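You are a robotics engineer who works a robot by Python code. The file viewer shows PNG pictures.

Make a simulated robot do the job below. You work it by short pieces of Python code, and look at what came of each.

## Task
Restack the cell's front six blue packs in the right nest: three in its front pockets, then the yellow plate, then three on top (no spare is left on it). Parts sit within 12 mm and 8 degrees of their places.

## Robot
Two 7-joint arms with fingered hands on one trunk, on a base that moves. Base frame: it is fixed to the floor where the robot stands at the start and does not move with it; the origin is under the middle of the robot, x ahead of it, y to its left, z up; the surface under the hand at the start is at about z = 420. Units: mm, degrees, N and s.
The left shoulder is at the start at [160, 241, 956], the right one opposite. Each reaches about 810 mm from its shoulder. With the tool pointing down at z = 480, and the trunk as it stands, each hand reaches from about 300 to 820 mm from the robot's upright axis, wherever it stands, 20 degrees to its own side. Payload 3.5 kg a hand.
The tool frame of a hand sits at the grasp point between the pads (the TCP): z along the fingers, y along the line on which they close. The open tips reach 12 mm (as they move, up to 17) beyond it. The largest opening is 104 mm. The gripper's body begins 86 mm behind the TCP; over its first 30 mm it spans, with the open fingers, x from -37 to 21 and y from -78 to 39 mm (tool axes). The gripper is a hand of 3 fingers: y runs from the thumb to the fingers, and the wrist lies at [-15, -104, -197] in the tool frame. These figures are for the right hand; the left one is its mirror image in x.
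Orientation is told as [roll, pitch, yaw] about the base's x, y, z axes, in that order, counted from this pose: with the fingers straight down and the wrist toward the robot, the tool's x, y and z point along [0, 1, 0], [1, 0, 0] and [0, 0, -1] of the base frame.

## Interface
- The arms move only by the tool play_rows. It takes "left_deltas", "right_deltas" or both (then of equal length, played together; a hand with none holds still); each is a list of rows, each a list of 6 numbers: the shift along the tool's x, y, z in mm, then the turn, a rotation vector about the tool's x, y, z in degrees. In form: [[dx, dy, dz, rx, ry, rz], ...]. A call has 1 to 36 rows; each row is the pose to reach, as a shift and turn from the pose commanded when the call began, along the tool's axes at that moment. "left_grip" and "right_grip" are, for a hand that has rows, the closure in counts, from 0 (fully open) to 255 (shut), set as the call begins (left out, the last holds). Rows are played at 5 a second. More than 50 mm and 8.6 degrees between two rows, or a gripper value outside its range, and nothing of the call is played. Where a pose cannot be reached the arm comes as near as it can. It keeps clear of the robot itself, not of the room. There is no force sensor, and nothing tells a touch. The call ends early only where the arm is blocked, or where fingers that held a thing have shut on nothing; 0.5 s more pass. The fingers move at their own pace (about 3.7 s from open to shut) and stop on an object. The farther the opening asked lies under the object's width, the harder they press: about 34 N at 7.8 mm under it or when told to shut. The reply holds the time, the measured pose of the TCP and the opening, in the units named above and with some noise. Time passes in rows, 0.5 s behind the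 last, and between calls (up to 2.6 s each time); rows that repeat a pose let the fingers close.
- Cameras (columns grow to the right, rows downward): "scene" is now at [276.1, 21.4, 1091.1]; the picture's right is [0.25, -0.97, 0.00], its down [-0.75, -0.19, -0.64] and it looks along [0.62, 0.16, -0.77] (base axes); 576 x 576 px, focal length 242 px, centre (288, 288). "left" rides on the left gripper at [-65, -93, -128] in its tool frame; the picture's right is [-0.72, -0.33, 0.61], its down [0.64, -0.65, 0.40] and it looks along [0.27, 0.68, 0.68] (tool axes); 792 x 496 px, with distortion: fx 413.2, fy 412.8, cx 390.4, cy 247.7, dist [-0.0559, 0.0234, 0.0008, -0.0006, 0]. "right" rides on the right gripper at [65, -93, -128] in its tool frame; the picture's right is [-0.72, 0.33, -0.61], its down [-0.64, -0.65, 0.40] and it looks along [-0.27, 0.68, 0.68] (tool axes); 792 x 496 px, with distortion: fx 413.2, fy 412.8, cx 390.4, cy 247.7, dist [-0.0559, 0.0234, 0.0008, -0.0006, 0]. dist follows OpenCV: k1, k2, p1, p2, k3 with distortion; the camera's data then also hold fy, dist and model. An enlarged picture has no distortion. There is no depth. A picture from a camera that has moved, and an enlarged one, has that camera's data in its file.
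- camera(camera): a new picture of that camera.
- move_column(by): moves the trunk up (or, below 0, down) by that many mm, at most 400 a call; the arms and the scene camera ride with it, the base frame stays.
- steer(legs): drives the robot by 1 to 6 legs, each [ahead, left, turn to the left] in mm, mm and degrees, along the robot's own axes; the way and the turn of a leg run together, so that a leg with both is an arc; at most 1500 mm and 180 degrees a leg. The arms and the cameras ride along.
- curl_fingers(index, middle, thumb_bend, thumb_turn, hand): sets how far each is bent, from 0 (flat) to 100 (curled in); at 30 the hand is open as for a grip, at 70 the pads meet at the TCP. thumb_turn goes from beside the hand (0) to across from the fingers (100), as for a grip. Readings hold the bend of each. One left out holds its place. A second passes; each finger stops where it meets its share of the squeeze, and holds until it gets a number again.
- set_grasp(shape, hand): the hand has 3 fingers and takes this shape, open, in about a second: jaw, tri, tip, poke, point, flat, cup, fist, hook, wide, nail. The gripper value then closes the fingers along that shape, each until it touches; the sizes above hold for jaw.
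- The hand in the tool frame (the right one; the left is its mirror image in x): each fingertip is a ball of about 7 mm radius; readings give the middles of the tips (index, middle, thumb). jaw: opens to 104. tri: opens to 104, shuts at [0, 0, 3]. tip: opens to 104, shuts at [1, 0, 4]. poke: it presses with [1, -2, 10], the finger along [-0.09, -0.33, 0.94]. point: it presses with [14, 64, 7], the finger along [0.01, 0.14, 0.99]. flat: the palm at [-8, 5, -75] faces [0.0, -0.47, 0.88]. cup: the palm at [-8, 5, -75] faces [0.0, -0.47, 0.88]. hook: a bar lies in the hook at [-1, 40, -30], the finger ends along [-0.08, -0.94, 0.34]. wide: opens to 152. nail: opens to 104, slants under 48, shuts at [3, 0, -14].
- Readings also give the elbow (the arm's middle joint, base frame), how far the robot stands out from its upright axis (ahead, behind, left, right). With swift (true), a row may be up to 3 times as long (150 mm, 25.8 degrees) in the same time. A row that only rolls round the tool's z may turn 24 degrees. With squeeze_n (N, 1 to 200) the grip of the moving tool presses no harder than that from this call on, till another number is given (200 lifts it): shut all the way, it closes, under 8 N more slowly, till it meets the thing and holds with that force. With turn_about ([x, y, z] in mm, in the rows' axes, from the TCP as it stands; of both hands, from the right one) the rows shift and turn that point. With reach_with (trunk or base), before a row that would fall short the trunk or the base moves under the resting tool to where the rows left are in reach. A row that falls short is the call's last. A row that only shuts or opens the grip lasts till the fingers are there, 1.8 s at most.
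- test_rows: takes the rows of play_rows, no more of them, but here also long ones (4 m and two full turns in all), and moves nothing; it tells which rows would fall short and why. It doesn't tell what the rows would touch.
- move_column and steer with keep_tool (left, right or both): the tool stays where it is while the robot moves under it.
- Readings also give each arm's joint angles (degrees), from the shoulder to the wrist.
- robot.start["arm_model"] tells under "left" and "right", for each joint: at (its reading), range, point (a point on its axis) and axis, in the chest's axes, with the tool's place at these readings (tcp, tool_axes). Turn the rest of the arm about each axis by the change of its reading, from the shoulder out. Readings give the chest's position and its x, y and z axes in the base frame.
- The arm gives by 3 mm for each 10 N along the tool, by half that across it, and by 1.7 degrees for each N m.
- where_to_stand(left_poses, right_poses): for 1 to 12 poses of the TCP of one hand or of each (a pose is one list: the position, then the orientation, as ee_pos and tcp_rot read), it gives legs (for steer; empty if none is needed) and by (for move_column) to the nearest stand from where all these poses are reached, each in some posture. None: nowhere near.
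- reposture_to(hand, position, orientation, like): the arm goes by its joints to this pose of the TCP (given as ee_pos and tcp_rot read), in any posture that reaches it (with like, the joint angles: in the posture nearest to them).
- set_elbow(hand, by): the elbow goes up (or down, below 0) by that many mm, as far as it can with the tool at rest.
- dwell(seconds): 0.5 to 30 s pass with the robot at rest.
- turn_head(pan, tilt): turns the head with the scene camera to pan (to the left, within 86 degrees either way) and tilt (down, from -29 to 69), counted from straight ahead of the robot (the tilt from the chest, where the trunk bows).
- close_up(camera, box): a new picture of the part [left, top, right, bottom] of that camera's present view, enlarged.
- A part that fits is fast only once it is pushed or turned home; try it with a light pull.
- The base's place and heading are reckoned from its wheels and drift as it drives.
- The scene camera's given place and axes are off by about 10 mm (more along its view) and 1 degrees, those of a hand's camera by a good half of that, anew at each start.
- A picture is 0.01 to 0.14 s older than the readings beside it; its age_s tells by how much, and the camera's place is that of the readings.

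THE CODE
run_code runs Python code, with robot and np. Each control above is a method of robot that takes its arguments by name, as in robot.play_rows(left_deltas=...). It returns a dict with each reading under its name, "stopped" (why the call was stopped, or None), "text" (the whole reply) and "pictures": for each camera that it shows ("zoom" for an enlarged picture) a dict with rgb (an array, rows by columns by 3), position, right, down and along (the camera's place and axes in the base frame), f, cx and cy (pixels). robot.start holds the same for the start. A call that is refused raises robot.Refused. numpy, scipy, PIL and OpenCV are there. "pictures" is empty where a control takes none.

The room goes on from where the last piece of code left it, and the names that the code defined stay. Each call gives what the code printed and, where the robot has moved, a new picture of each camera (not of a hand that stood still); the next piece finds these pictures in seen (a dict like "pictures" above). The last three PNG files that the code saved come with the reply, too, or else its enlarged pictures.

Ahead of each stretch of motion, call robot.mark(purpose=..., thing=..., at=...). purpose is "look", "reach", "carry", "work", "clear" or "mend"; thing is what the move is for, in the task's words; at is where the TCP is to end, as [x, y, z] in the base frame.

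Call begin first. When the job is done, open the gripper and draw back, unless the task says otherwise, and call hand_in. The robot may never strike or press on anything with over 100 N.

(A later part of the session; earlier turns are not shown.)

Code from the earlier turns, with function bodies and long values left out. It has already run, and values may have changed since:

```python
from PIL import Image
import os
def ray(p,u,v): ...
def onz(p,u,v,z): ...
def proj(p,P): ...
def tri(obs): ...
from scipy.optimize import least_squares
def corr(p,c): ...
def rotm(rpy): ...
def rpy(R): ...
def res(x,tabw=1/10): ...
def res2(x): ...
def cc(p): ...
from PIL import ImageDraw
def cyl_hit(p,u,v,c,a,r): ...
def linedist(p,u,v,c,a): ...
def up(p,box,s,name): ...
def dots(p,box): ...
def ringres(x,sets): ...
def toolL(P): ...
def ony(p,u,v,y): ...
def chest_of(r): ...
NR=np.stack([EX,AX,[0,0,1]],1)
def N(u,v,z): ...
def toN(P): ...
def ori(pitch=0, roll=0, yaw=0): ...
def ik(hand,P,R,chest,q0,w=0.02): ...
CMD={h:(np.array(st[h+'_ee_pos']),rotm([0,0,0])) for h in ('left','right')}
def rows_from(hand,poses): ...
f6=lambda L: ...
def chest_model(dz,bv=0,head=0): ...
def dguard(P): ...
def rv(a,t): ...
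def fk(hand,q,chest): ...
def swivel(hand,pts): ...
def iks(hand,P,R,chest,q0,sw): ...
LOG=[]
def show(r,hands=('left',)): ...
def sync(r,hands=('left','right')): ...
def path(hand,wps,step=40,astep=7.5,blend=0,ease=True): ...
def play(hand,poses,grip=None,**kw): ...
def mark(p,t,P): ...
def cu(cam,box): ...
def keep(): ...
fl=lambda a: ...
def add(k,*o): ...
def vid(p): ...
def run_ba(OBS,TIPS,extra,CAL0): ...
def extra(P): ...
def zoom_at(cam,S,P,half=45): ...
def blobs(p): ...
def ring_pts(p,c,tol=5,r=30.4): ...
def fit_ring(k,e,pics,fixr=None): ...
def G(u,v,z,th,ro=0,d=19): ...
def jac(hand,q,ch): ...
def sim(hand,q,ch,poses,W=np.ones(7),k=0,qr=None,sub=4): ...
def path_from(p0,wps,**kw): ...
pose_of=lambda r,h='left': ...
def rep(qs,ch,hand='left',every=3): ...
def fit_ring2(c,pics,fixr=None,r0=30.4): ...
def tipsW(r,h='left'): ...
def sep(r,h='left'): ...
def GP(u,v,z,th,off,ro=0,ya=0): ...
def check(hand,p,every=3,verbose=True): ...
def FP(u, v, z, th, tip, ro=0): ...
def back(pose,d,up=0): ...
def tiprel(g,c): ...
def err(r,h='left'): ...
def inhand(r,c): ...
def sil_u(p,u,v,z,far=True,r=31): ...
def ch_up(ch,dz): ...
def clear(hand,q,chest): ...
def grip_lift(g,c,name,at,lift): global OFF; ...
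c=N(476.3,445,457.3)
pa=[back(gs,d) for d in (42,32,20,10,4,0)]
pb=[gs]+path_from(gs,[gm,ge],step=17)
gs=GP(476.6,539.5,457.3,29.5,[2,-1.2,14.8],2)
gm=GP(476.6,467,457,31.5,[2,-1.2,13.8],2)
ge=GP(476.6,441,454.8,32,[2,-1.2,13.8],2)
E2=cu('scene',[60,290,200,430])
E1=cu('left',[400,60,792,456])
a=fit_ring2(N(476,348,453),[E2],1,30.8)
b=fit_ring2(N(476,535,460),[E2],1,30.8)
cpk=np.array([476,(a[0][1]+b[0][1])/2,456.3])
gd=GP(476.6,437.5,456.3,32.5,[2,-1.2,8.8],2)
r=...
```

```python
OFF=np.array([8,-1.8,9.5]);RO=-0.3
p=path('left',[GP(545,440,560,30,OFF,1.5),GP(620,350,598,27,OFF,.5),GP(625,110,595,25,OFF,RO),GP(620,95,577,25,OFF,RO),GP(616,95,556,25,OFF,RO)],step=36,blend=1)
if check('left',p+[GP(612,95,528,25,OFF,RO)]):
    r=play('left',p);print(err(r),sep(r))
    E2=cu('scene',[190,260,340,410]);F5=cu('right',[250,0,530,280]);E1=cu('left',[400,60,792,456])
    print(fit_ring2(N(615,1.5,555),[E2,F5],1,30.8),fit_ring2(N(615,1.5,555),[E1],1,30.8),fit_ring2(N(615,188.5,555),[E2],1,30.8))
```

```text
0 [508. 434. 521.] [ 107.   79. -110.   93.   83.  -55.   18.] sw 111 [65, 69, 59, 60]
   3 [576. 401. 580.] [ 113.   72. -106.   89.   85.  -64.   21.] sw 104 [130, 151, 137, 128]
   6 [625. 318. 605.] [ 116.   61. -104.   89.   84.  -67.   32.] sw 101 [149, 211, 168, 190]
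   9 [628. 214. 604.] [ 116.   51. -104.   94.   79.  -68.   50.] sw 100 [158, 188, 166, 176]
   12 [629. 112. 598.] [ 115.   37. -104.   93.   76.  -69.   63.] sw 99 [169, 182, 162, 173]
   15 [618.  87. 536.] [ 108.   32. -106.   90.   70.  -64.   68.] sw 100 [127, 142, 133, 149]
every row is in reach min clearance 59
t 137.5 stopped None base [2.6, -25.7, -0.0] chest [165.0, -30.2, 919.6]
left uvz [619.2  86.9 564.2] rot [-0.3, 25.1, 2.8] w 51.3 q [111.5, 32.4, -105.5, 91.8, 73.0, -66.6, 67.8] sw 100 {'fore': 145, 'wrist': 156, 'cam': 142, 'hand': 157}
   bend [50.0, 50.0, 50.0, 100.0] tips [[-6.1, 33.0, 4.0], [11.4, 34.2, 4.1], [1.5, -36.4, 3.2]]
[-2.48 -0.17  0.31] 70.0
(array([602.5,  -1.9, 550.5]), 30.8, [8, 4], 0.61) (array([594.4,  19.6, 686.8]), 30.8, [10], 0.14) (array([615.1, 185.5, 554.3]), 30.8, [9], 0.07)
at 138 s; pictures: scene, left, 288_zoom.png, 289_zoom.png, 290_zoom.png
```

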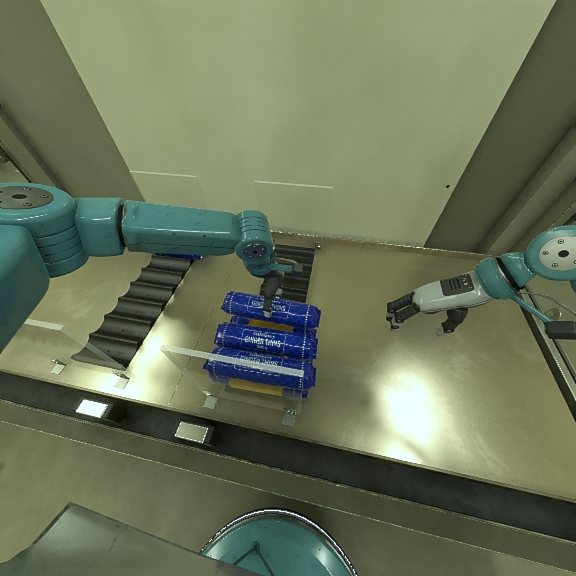

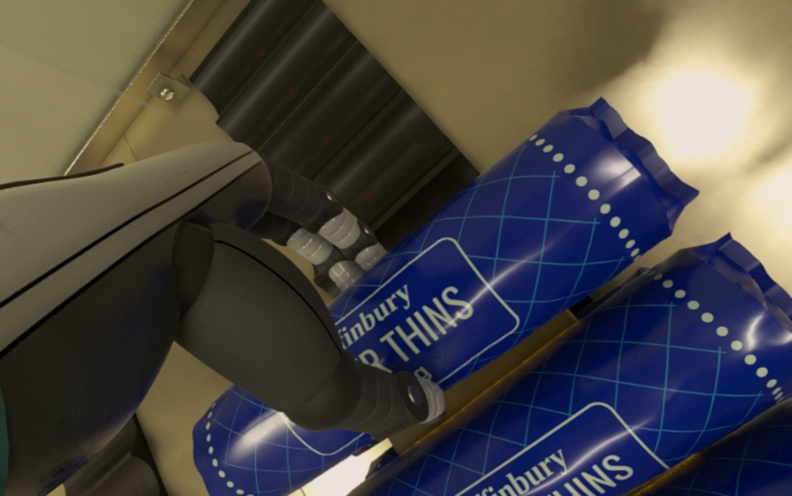

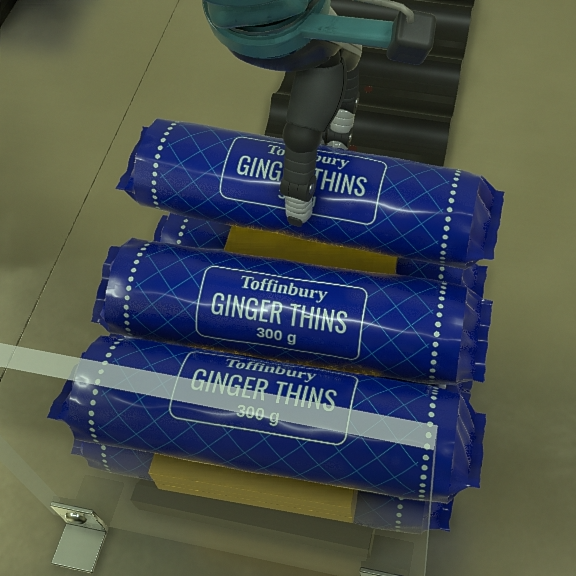

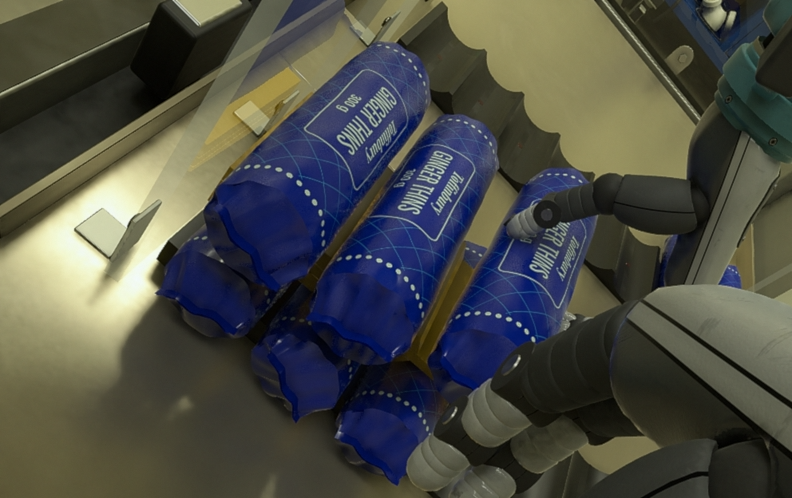

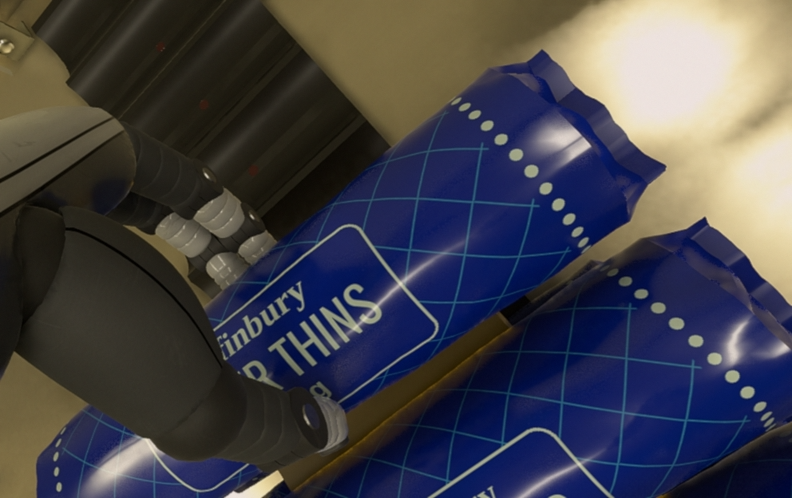

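```python
def fit_manual(c,sets):
    sets=[(cc(p),pts) for p,pts in sets]
    s=least_squares(lambda x:ringres(np.append(x,30.8),sets),c,loss='soft_l1',f_scale=.4);return toN(s.x).round(1),np.abs(s.fun).mean().round(2)
d5=[(452,323),(457,318),(464,315),(472,313),(481,313),(490,313),(499,316),(508,319),(519,325),(526,331),(532,339)]
d2=[(457,172),(455,180),(453,187),(451,194),(449,203),(447,211),(445,227),(444,235),(443,243),(442,251)]
d1=[(458,101),(465,107),(475,115),(488,126),(502,140),(516,155),(531,172),(546,189),(559,205),(570,219),(579,232),(585,243)]
print(fit_manual(N(611,-2,553),[(F5,d5),(E2,d2)]),fit_manual(N(611,-2,553),[(E1,d1)]),fit_manual(N(611,-2,553),[(F5,d5),(E2,d2),(E1,d1)]))
print(fit_ring2(N(544,1.5,526.5),[E2,F5],1,30.8),fit_ring2(N(544,188.5,526.5),[E2],1,30.8))
print([sil_u(E2,u,v,554) for u,v in [(180,122),(450,168)]],[sil_u(E2,u,v,526.5) for u,v in [(155,242),(435,281)]])
```

```text
(array([611.8,  -1. , 553.3]), np.float64(2.35)) (array([612.8,   1.2, 575.6]), np.float64(0.34)) (array([613.4,  -1.3, 558.9]), np.float64(3.3))
(array([554.8,  -5.5, 532.8]), 30.8, [11, 5], 1.79) (array([540.7, 182.3, 527.1]), 30.8, [7], 0.16)
[(np.float64(614.8), 193), (np.float64(610.3), 4)] [(np.float64(538.1), 188), (np.float64(543.6), 2)]
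at 138 s; pictures: none, as the robot has not moved
```

```python
WW=np.linspace(-0.3,np.pi+0.3,400)
def pack_rings(x):
    c=N(*x[:3]);ya,ti=np.radians(x[3:5]);a=NR@np.array([-np.sin(ya)*np.cos(ti),np.cos(ya)*np.cos(ti),np.sin(ti)])
    e1=np.cross(a,[0,0,1]);e1/=np.linalg.norm(e1);e2=np.cross(e1,a)
    n=np.outer(np.cos(WW),e1)+np.outer(np.sin(WW),e2)
    return [(c+s*93.6*a+30.7*n,n) for s in (-1,1)]
def dist_img(q,x,pts):
    out=[]
    for X,n in pack_rings(x):
        vis=np.einsum('ij,ij->i',n,q['position']-X)>0
        uv=proj(q,X[vis]);sc=np.mean((X-q['position'])@q['along'])/q['f']
        out.append(np.linalg.norm(pts[:,None]-uv[None],axis=2).min(1)*sc)
    return np.min(out,0),np.argmin(out,0)
def fit_pack(x0,pics,name=None):
    x=np.array(x0,float);B=[(cc(p),blobs(p)) for p in pics]
    for tol in (4,2,1.3):
        S=[(q,b[dist_img(q,x,b)[0]<tol]) for q,b in B];S=[s for s in S if len(s[1])]
        f=lambda y:np.concatenate([dist_img(q,y,b)[0] for q,b in S]+[(y-x0)*[.02,.02,.03,.05,.1]])
        s=least_squares(f,x,loss='soft_l1',f_scale=.3,diff_step=None,x_scale=1.);x=s.x
    return x.round(1),[np.bincount(dist_img(q,x,b)[1],minlength=2).tolist() for q,b in S],np.median(abs(s.fun)).round(2)
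H1=cu('scene',[205,280,301,376]);H2=cu('scene',[240,290,336,386]);H3=cu('right',[260,10,490,190])
for x0 in ([613,92,554,-1,0],[542,89,526.5,1,0],[543,94,526.5,1,0],[477,95,526.5,0,0]): print(fit_pack(x0,[H1,H2,H3]))
```

```text
(array([613.7,  91.4, 555. ,  -1. ,   0.3]), [[0, 11], [10, 0], [8, 2]], np.float64(0.12))
(array([542.2,  88.2, 528.1,   1.7,   0.1]), [[0, 7], [10, 0], [9, 3]], np.float64(0.1))
(array([542.2,  88.2, 528.1,   1.7,   0.1]), [[0, 7], [10, 0], [9, 3]], np.float64(0.1))
(array([474.1,  94.2, 522. ,   2.1,   0.7]), [[9, 3]], np.float64(0.14))
at 138 s; pictures: 292_zoom.png, 293_zoom.png, 294_zoom.png
```

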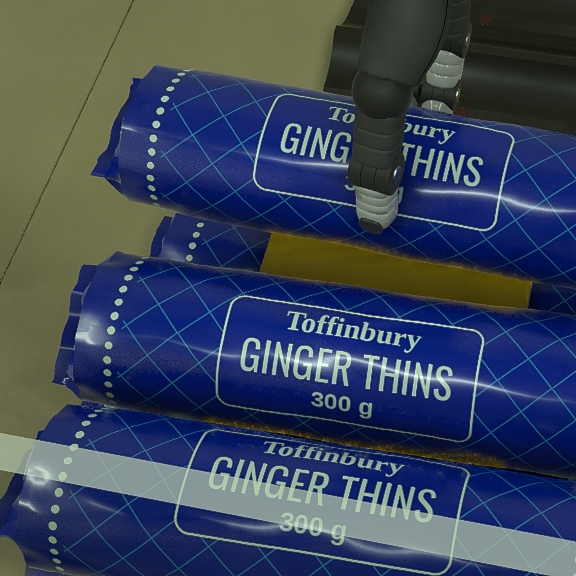

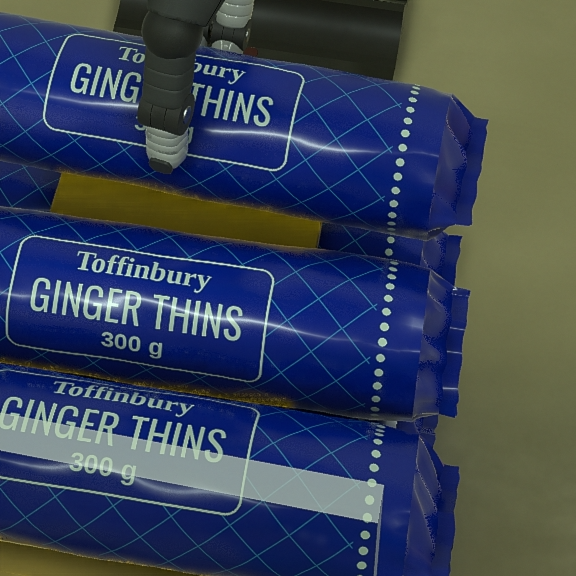

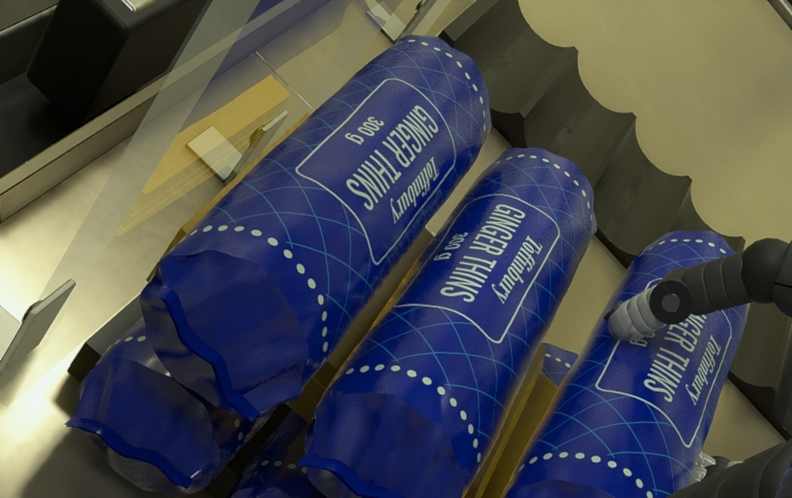

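```python
fs=sorted(f for f in os.listdir('.') if f.endswith('.png'));print(fs[-45:])
sc=[f for f in fs if 'scene' in f][-7:]
ims=[Image.open(f).crop((205,310,330,375)).resize((625,325),Image.LANCZOS) for f in sc]
W=Image.new('RGB',(1250,325*4))
for i,im in enumerate(ims):
    ImageDraw.Draw(im).text((5,5),sc[i],fill='white');W.paste(im,(625*(i//4),325*(i%4)))
W.save('drift.png')
```

```text
['fore.png']
at 138 s; pictures: drift.png
```

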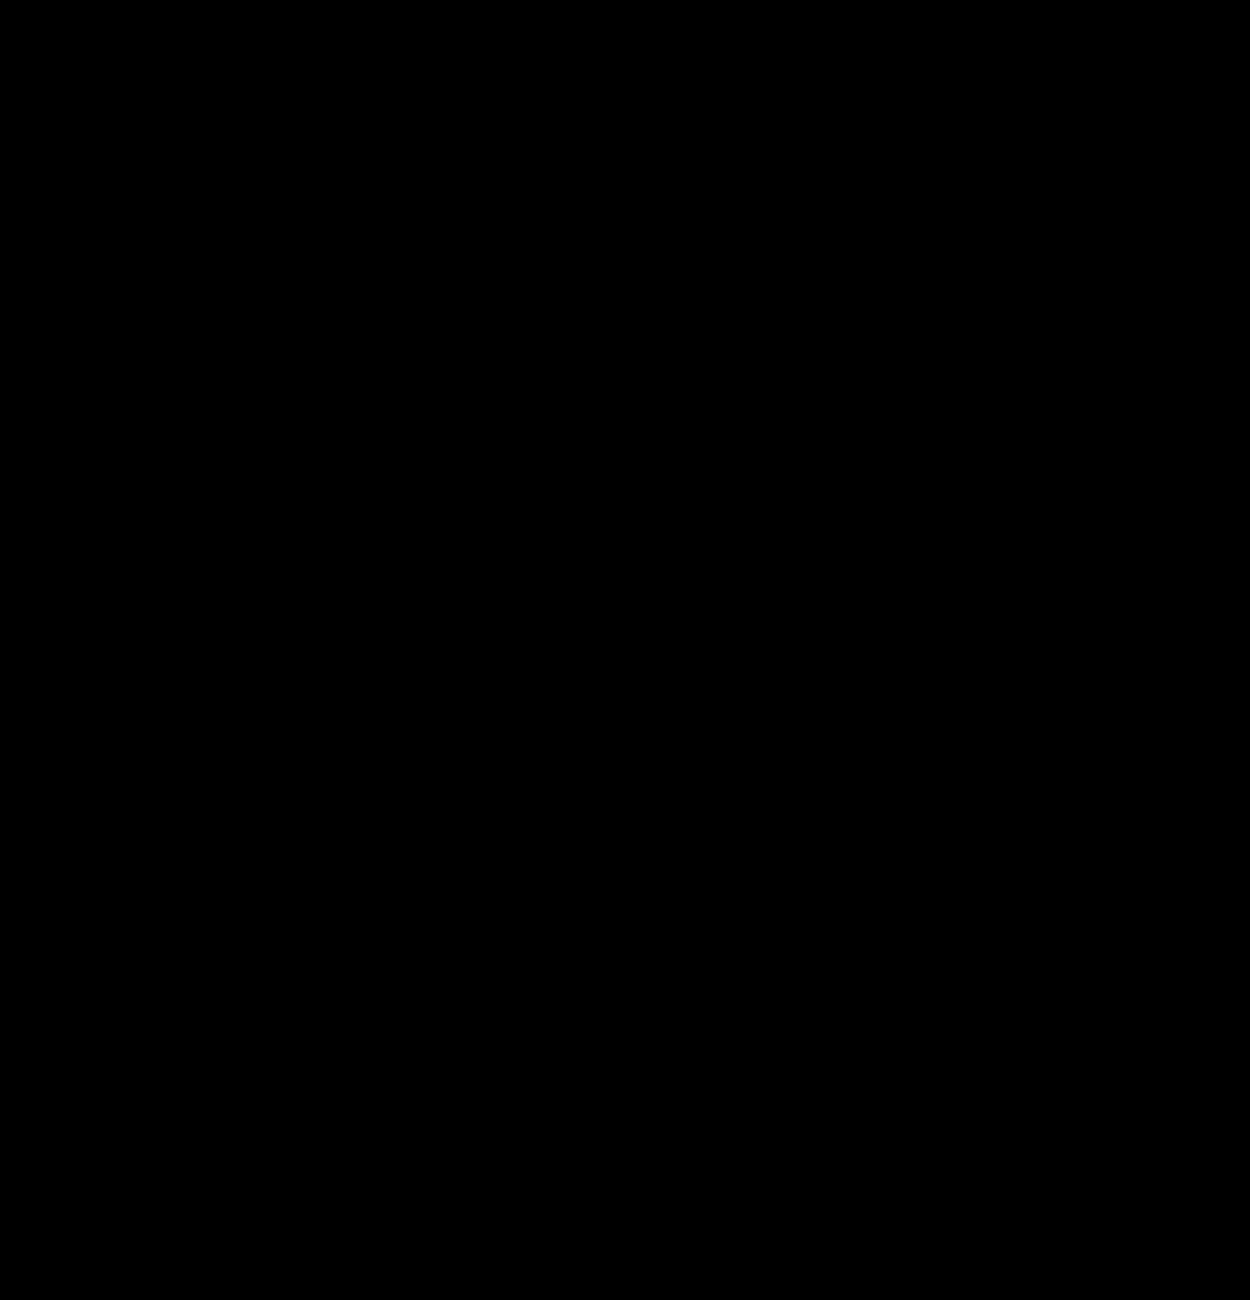

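```python
L=[x for x in LOG if x['time_s']>111 and 'scene' in x['pictures']];print([(x['time_s'],list(x['pictures'])) for x in LOG[-12:]])
if L:
    W=Image.new('RGB',(1250,325*4));L=L[:2]+L[2::2][:6]
    for i,x in enumerate(L):
        im=Image.fromarray(x['pictures']['scene']['rgb']).crop((205,310,330,375)).resize((625,325),Image.LANCZOS)
        ImageDraw.Draw(im).text((5,5),str(x['time_s']),fill='white');W.paste(im,(625*(i//4),325*(i%4)))
    W.save('drift.png')
```

```text
[(110.9, []), (112.1, []), (115.7, []), (120.1, []), (121.5, []), (122.8, []), (126.7, []), (130.1, []), (131.4, []), (132.7, []), (134.0, []), (137.5, [])]
at 138 s; pictures: none, as the robot has not moved
```

```python
r=play('left',[GP(u,98.4,z,25,OFF,RO,1) for u,z in ((615,550),(613.5,541),(613.2,533),(613.2,529))]);print([toN(t) for t in tipsW(r)],err(r))
if np.linalg.norm(err(r))<5:
    g=CMD['left']
    mark('clear','first blue pack',back(g,70,15)[0])
    r=play('left',[g],grip=100);print([toN(t) for t in tipsW(r)],err(r))
    r=play('left',[back(g,12),back(g,35),back(g,58,7),back(g,70,15)])
def survey():
    global H1,H2,H3
    H1=cu('scene',[195,295,291,391]);H2=cu('scene',[240,300,336,396]);H3=cu('right',[260,10,490,190])
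    for x0 in ([611,94,527,0,0],[542,88,527,1,0],[476.5,95,527,0,0]): print(fit_pack(x0,[H1,H2,H3]))
survey()
```

```text
t 138.8 stopped None base [2.5, -25.7, -0.0] chest [164.9, -30.2, 919.7]
left uvz [617.2  91.2 536.4] rot [-0.4, 25.2, 3.7] w 51.2 q [108.4, 32.1, -106.1, 90.2, 70.3, -64.4, 69.0] sw 100 {'fore': 129, 'wrist': 143, 'cam': 135, 'hand': 150}
   bend [50.0, 50.0, 50.0, 100.0] tips [[-6.4, 33.5, 4.8], [11.1, 32.9, 3.4], [1.5, -36.4, 3.2]]
[array([645.58,  85.15, 517.83]), array([645.33, 102.66, 519.25]), array([582.88,  92.19, 548.99])] [-1.8   0.64 -0.49]
t 140.1 stopped None base [2.6, -25.7, -0.0] chest [165.0, -30.2, 919.6]
left uvz [617.2  91.1 536.2] rot [-0.4, 25.2, 3.7] w 65.2 q [108.4, 32.1, -106.1, 90.2, 70.4, -64.4, 68.9] sw 100 {'fore': 128, 'wrist': 143, 'cam': 134, 'hand': 150}
   bend [46.0, 46.0, 44.0, 99.0] tips [[-5.6, 38.6, 4.3], [11.4, 39.1, 4.1], [0.4, -41.2, 2.9]]
[array([650.39,  85.92, 515.91]), array([650.64, 102.93, 515.77]), array([578.68,  90.93, 551.12])] [-1.8   0.54 -0.69]
t 141.4 stopped None base [2.6, -25.7, -0.0] chest [165.0, -30.2, 919.4]
left uvz [647.1  91.3 615.4] rot [-0.4, 25.1, 3.5] w 64.5 q [116.0, 31.8, -102.1, 87.5, 79.0, -71.2, 62.5] sw 99 {'fore': 178, 'wrist': 206, 'cam': 187, 'hand': 195}
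   bend [46.0, 46.0, 45.0, 99.0] tips [[-5.6, 38.6, 4.3], [11.4, 39.1, 4.1], [0.2, -40.8, 3.4]]
(array([611.2,  97.4, 526.8,   0.7,   0.4]), [[0, 10], [10, 0], [4, 2]], np.float64(0.12))
(array([542.4,  91.3, 527.6,   1.4,  -0.2]), [[0, 7], [11, 0], [9, 3]], np.float64(0.13))
(array([476.1,  94.8, 523.9,   0.9,   0.5]), [[1, 0], [8, 4]], np.float64(0.19))
at 142 s; pictures: scene, left, 298_zoom.png, 299_zoom.png, 300_zoom.png
```

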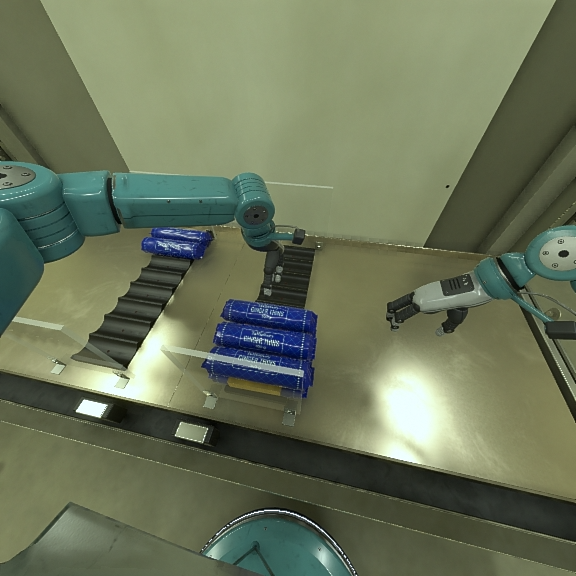

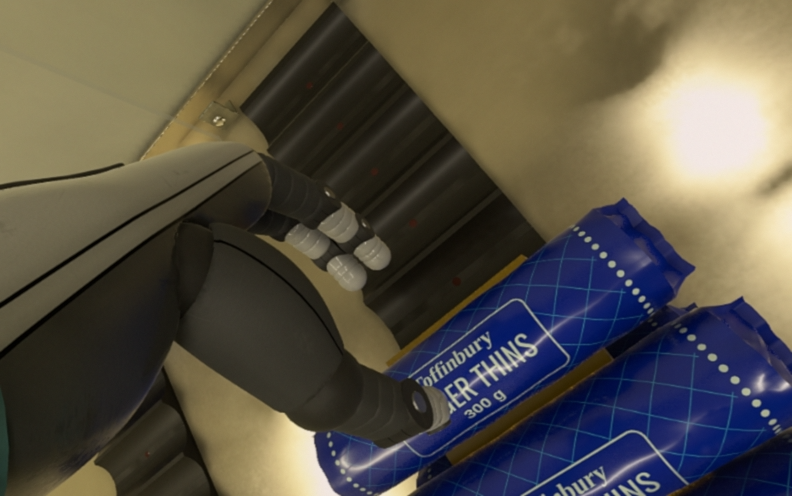

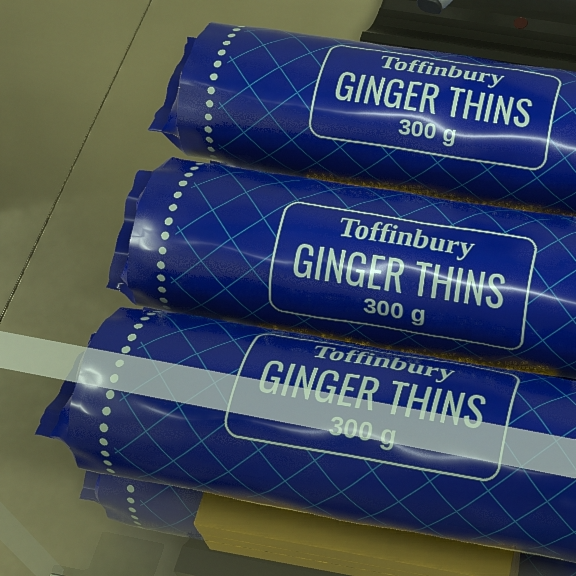

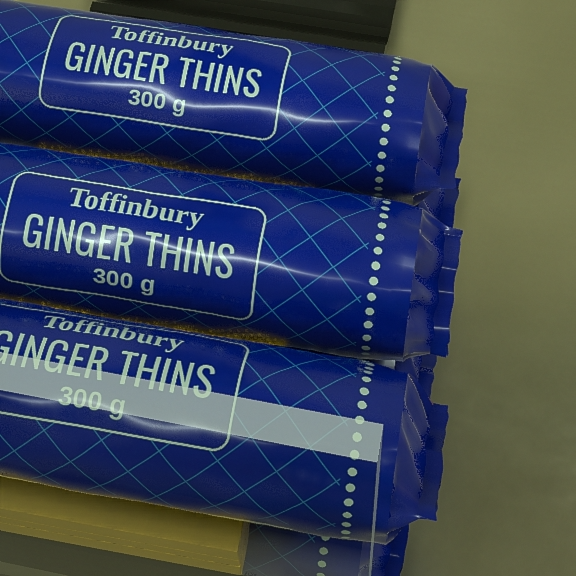

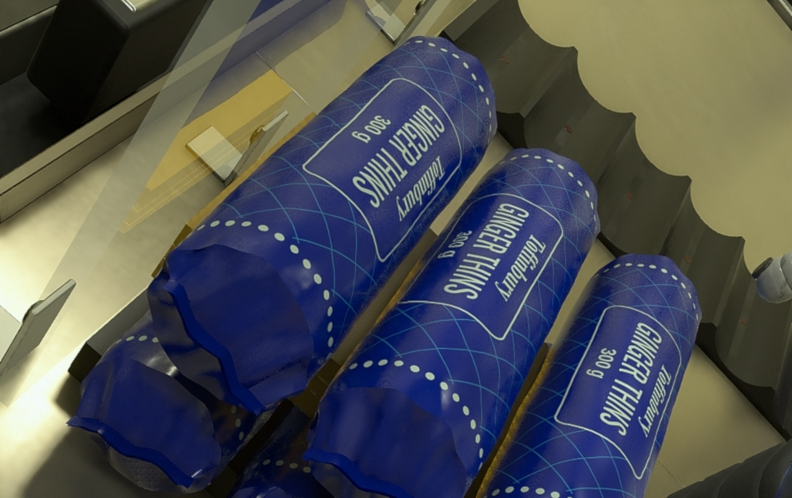

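```python
def survey2():
    J1=cu('scene',[195,290,325,420]);J2=cu('right',[235,20,475,280])
    H1=cu('scene',[195,305,291,401]);H2=cu('scene',[240,305,336,401])
    for x0 in ([611,97,527,0,0],[542,91,527,1,0],[476.5,95,526,0,0],[476.3,96,457.5,0,0]): print(fit_pack(x0,[H1,H2,J2]))
    return J1,J2
Ja=survey2()
robot.dwell(seconds=6)
Jb=survey2()
W=Image.new('RGB',(1584,1074))
for i,J in enumerate((Ja,Jb)):
    W.paste(Image.fromarray(J[0]['rgb']),(792*i,0));W.paste(Image.fromarray(J[1]['rgb']),(792*i,576))
W.save('cmp.png')
```

```text
(array([611.8,  98.2, 527.4,   0.3,   0.3]), [[0, 7], [10, 0], [7, 5]], np.float64(0.12))
(array([542.8,  93.9, 527.4,   1. ,   0.1]), [[0, 7], [10, 0], [9, 5]], np.float64(0.11))
(array([476.4,  91.5, 527.3,   1.2,  -0.1]), [[0, 7], [7, 0], [10, 4]], np.float64(0.2))
(array([476.3,  96.2, 458.5,  -0.8,   2.2]), [[0, 3], [7, 0], [3, 0]], np.float64(0.15))
(array([611.3,  97.9, 527.5,   0.3,   0.2]), [[0, 7], [10, 0], [8, 4]], np.float64(0.16))
(array([542.5,  93.8, 527.6,   1.2,   0.1]), [[0, 7], [11, 0], [9, 4]], np.float64(0.13))
(array([476.8,  92.1, 527.9,   1. ,   0. ]), [[0, 7], [7, 0], [10, 7]], np.float64(0.26))
(array([477.2,  96.2, 460.2,  -0.4,   2.1]), [[0, 4], [7, 0], [3, 0]], np.float64(0.17))
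at 152 s; pictures: scene, cmp.png
```

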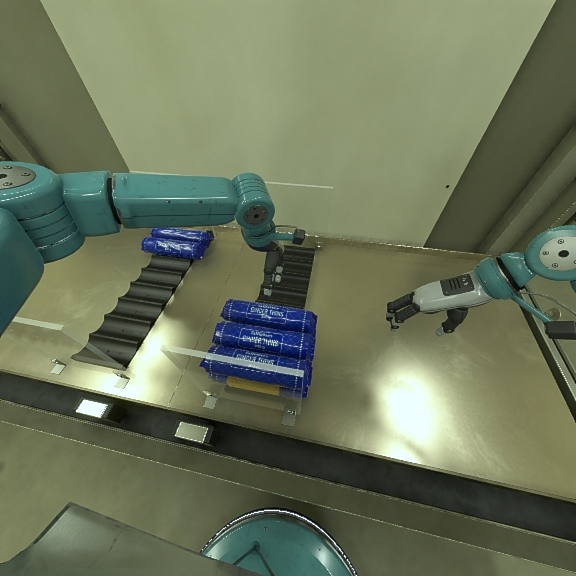

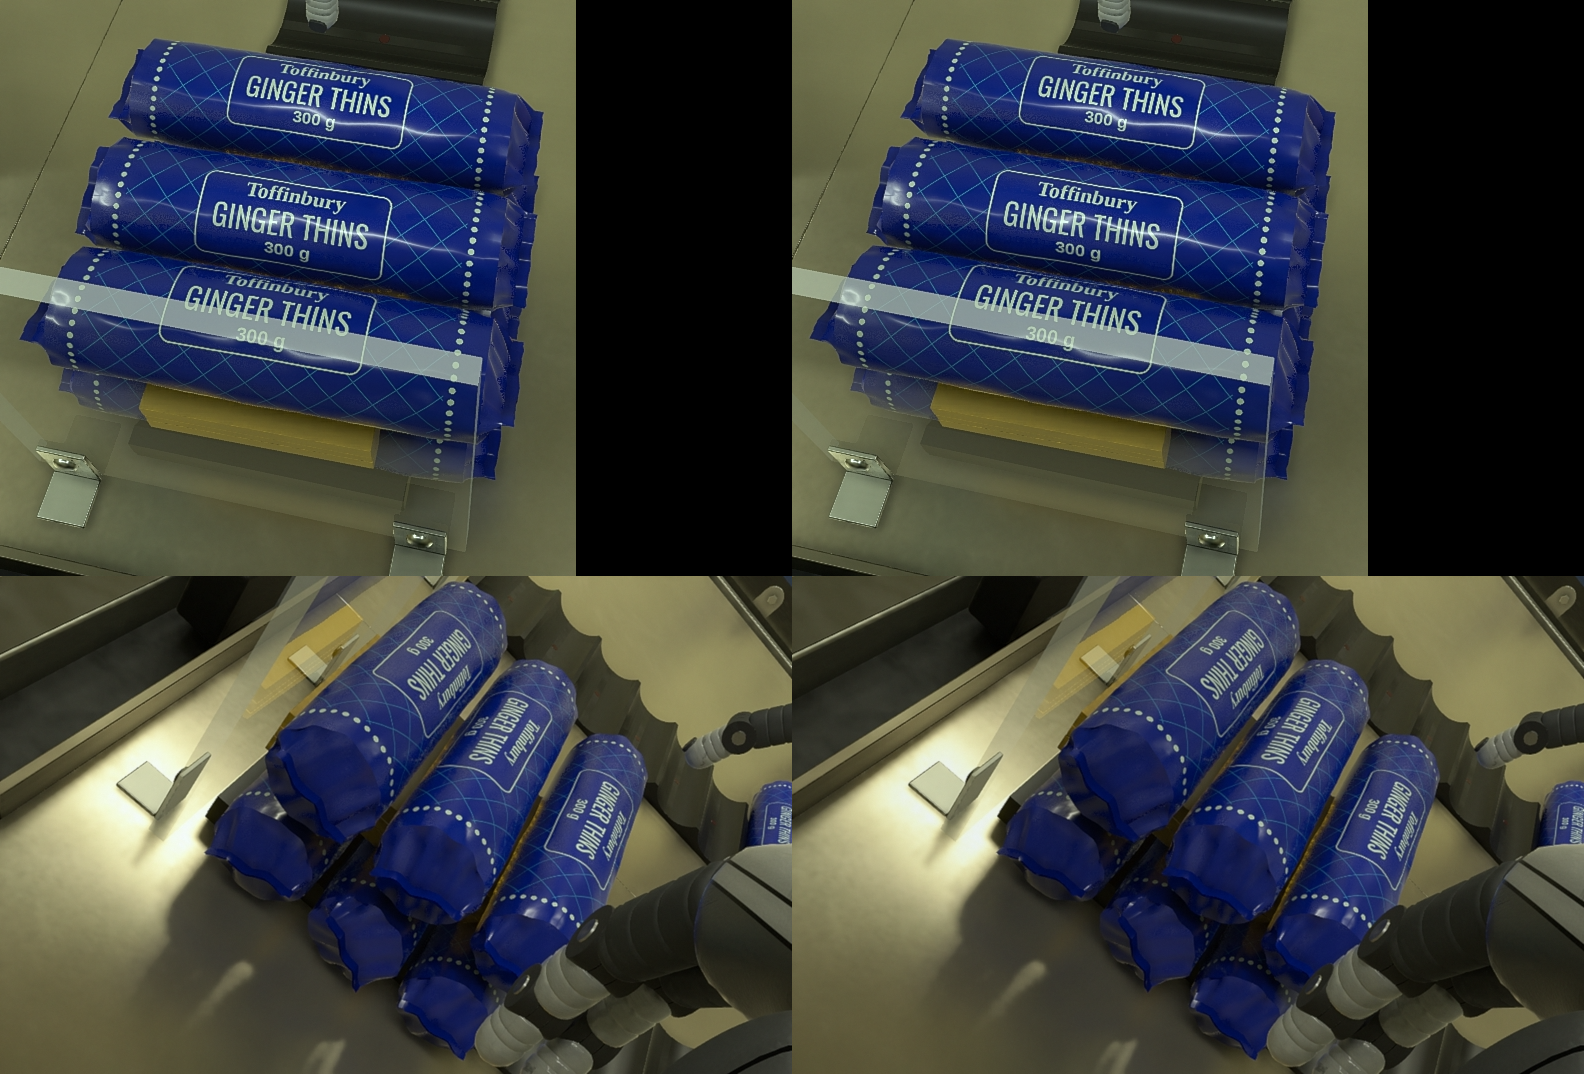

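```python
print('plate front corners',[toN(onz(cc(Jb[0]),u,v,505.5)).round(1) for u,v in [(139,407),(376,448)]])
p=path('left',[(N(650,170,660),ori(22)),(N(640,340,680),ori(15))],blend=.9)
if check('left',p):
    mark('clear','stack of blue packs',p[-1][0])
    r=robot.play_rows(left_deltas=rows_from('left',p),right_deltas=[[0]*6]*len(p),left_grip=0,right_grip=0);CMD['left']=p[-1];show(r,('left','right'))
Jc=survey2()
for x0 in ([543.3,94.5,457.5,0,0],[610.5,95,457.5,0,0]):
    print('lower',fit_ring2(N(x0[0],1.5,457.5),[Jc[1]],1,30.8))
K=cu('scene',[130,195,226,291])
print('spares',fit_ring2(N(878.7,444.8,457.3),[K],1,30.8),fit_ring2(N(946,444,457.3),[K],1,30.8))
Image.fromarray(Jc[0]['rgb']).save('e1.png');Image.fromarray(Jc[1]['rgb']).save('e2.png');Image.fromarray(K['rgb']).save('e3.png')
```

```text
plate front corners [array([437.6, 153.4, 505.5]), array([441. ,  31.2, 505.5])]
   0 [649. 108. 625.] [ 117.   35. -102.   89.   79.  -71.   61.] sw 99 [185, 211, 191, 198]
   3 [648. 210. 665.] [ 122.   52. -101.   97.   79.  -71.   51.] sw 97 [189, 226, 200, 205]
   6 [641. 321. 678.] [ 124.   68. -101.   98.   79.  -67.   36.] sw 95 [183, 239, 195, 209]
   7 [640. 340. 680.] [ 124.   70. -101.   97.   80.  -66.   33.] sw 95 [183, 233, 197, 203]
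every row is in reach min clearance 183
t 153.5 stopped None base [2.6, -25.7, -0.0] chest [165.1, -30.3, 920.5]
left uvz [639.9 341.  680.3] rot [0.0, 15.1, 2.8] w 97.2 q [123.4, 69.9, -100.5, 97.4, 79.9, -66.4, 32.8] sw 95 {'fore': 184, 'wrist': 234, 'cam': 198, 'hand': 204}
   bend [31.0, 30.0, 34.0, 97.0] tips [[-6.5, 56.8, 2.6], [11.5, 59.0, 3.6], [-0.1, -59.2, 2.3]]
right uvz [ 569.3 -218.8  641.8] rot [0.1, 0.1, 92.8] w 97.4 q [91.5, 48.0, -68.2, 98.1, -78.5, 69.4, 129.5] sw 76 {'fore': 346, 'wrist': 324, 'cam': 292, 'hand': 236}
   bend [31.0, 30.0, 34.0, 98.0] tips [[6.0, 56.5, 3.0], [-11.8, 59.8, 4.0], [-0.2, -58.6, 1.9]]
(array([611.7,  97.9, 527.5,   0.2,   0.3]), [[0, 7], [10, 0], [5, 7]], np.float64(0.17))
(array([542.4,  93.9, 527.4,   1.1,   0. ]), [[0, 8], [10, 0], [8, 4]], np.float64(0.12))
(array([476.7,  92. , 528. ,   1. ,   0.1]), [[0, 9], [8, 0], [10, 4]], np.float64(0.22))
(array([476.2,  96.1, 458.5,  -0.4,   1.8]), [[0, 4], [7, 0], [3, 0]], np.float64(0.2))
lower (array([543.3,   1.5, 457.5]), 30.8, [0], 0.0)
lower (array([610.5,   1.5, 457.5]), 30.8, [0], 0.0)
spares (array([877.8, 444.6, 457.3]), 30.8, [6], 0.11) (array([943.9, 444.2, 457.4]), 30.8, [6], 0.05)
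at 156 s; pictures: scene, right, left, e1.png, e2.png, e3.png
```

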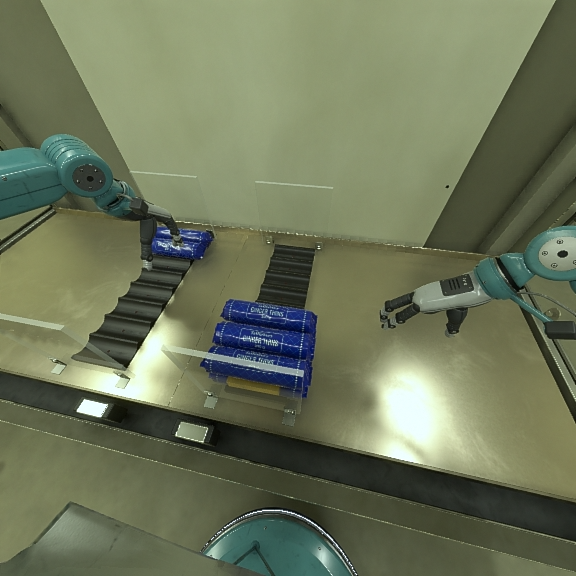

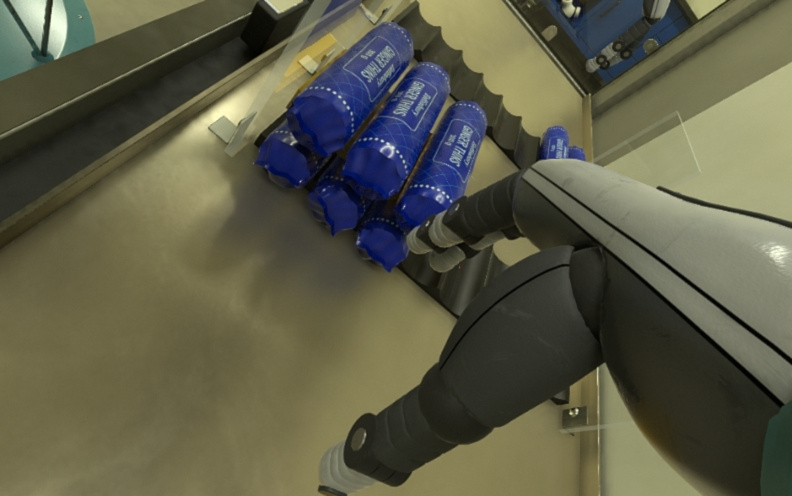

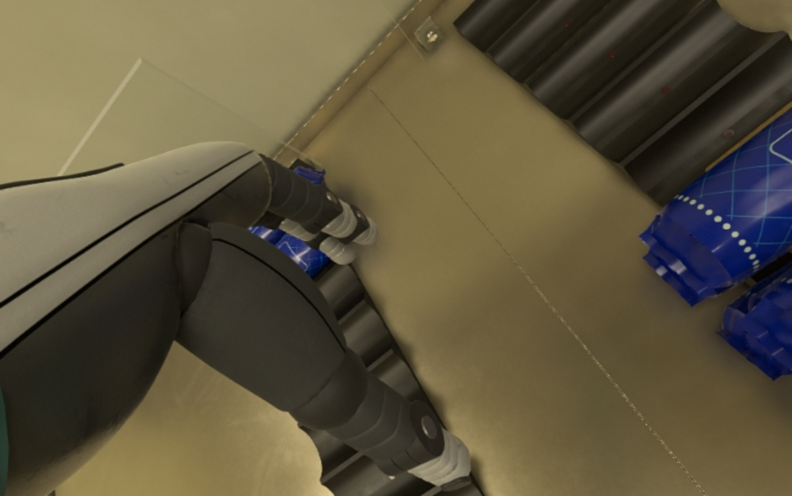

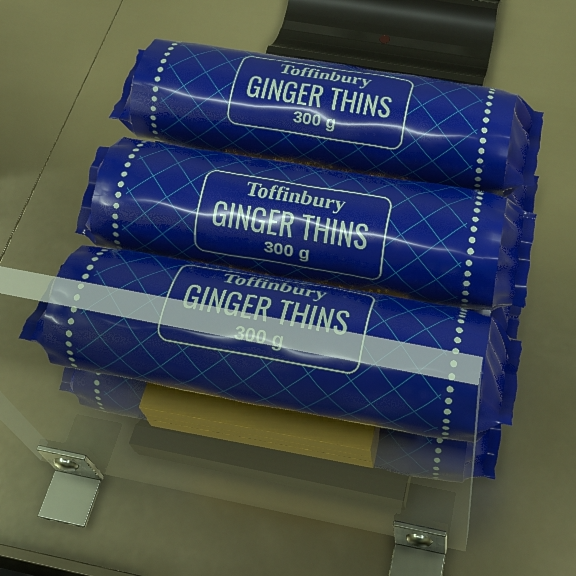

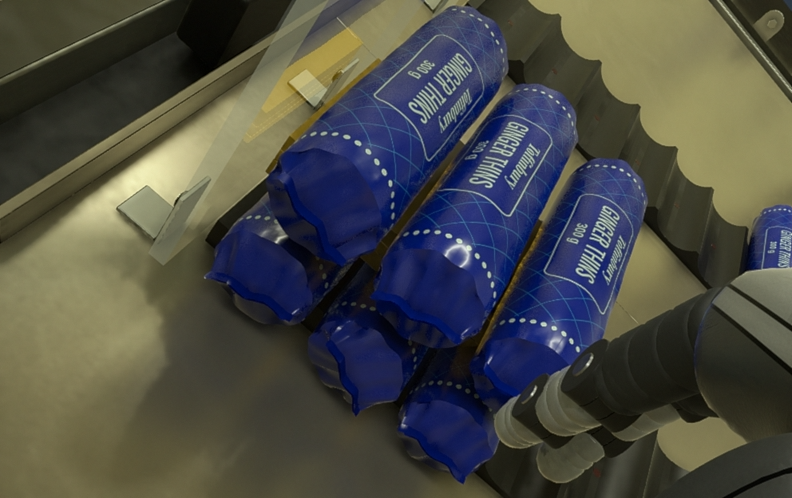

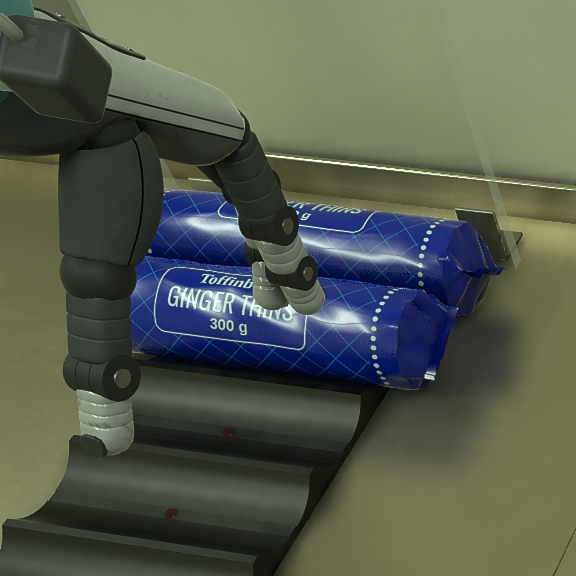

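Request:
hand_in()

```text
Handed in.
```

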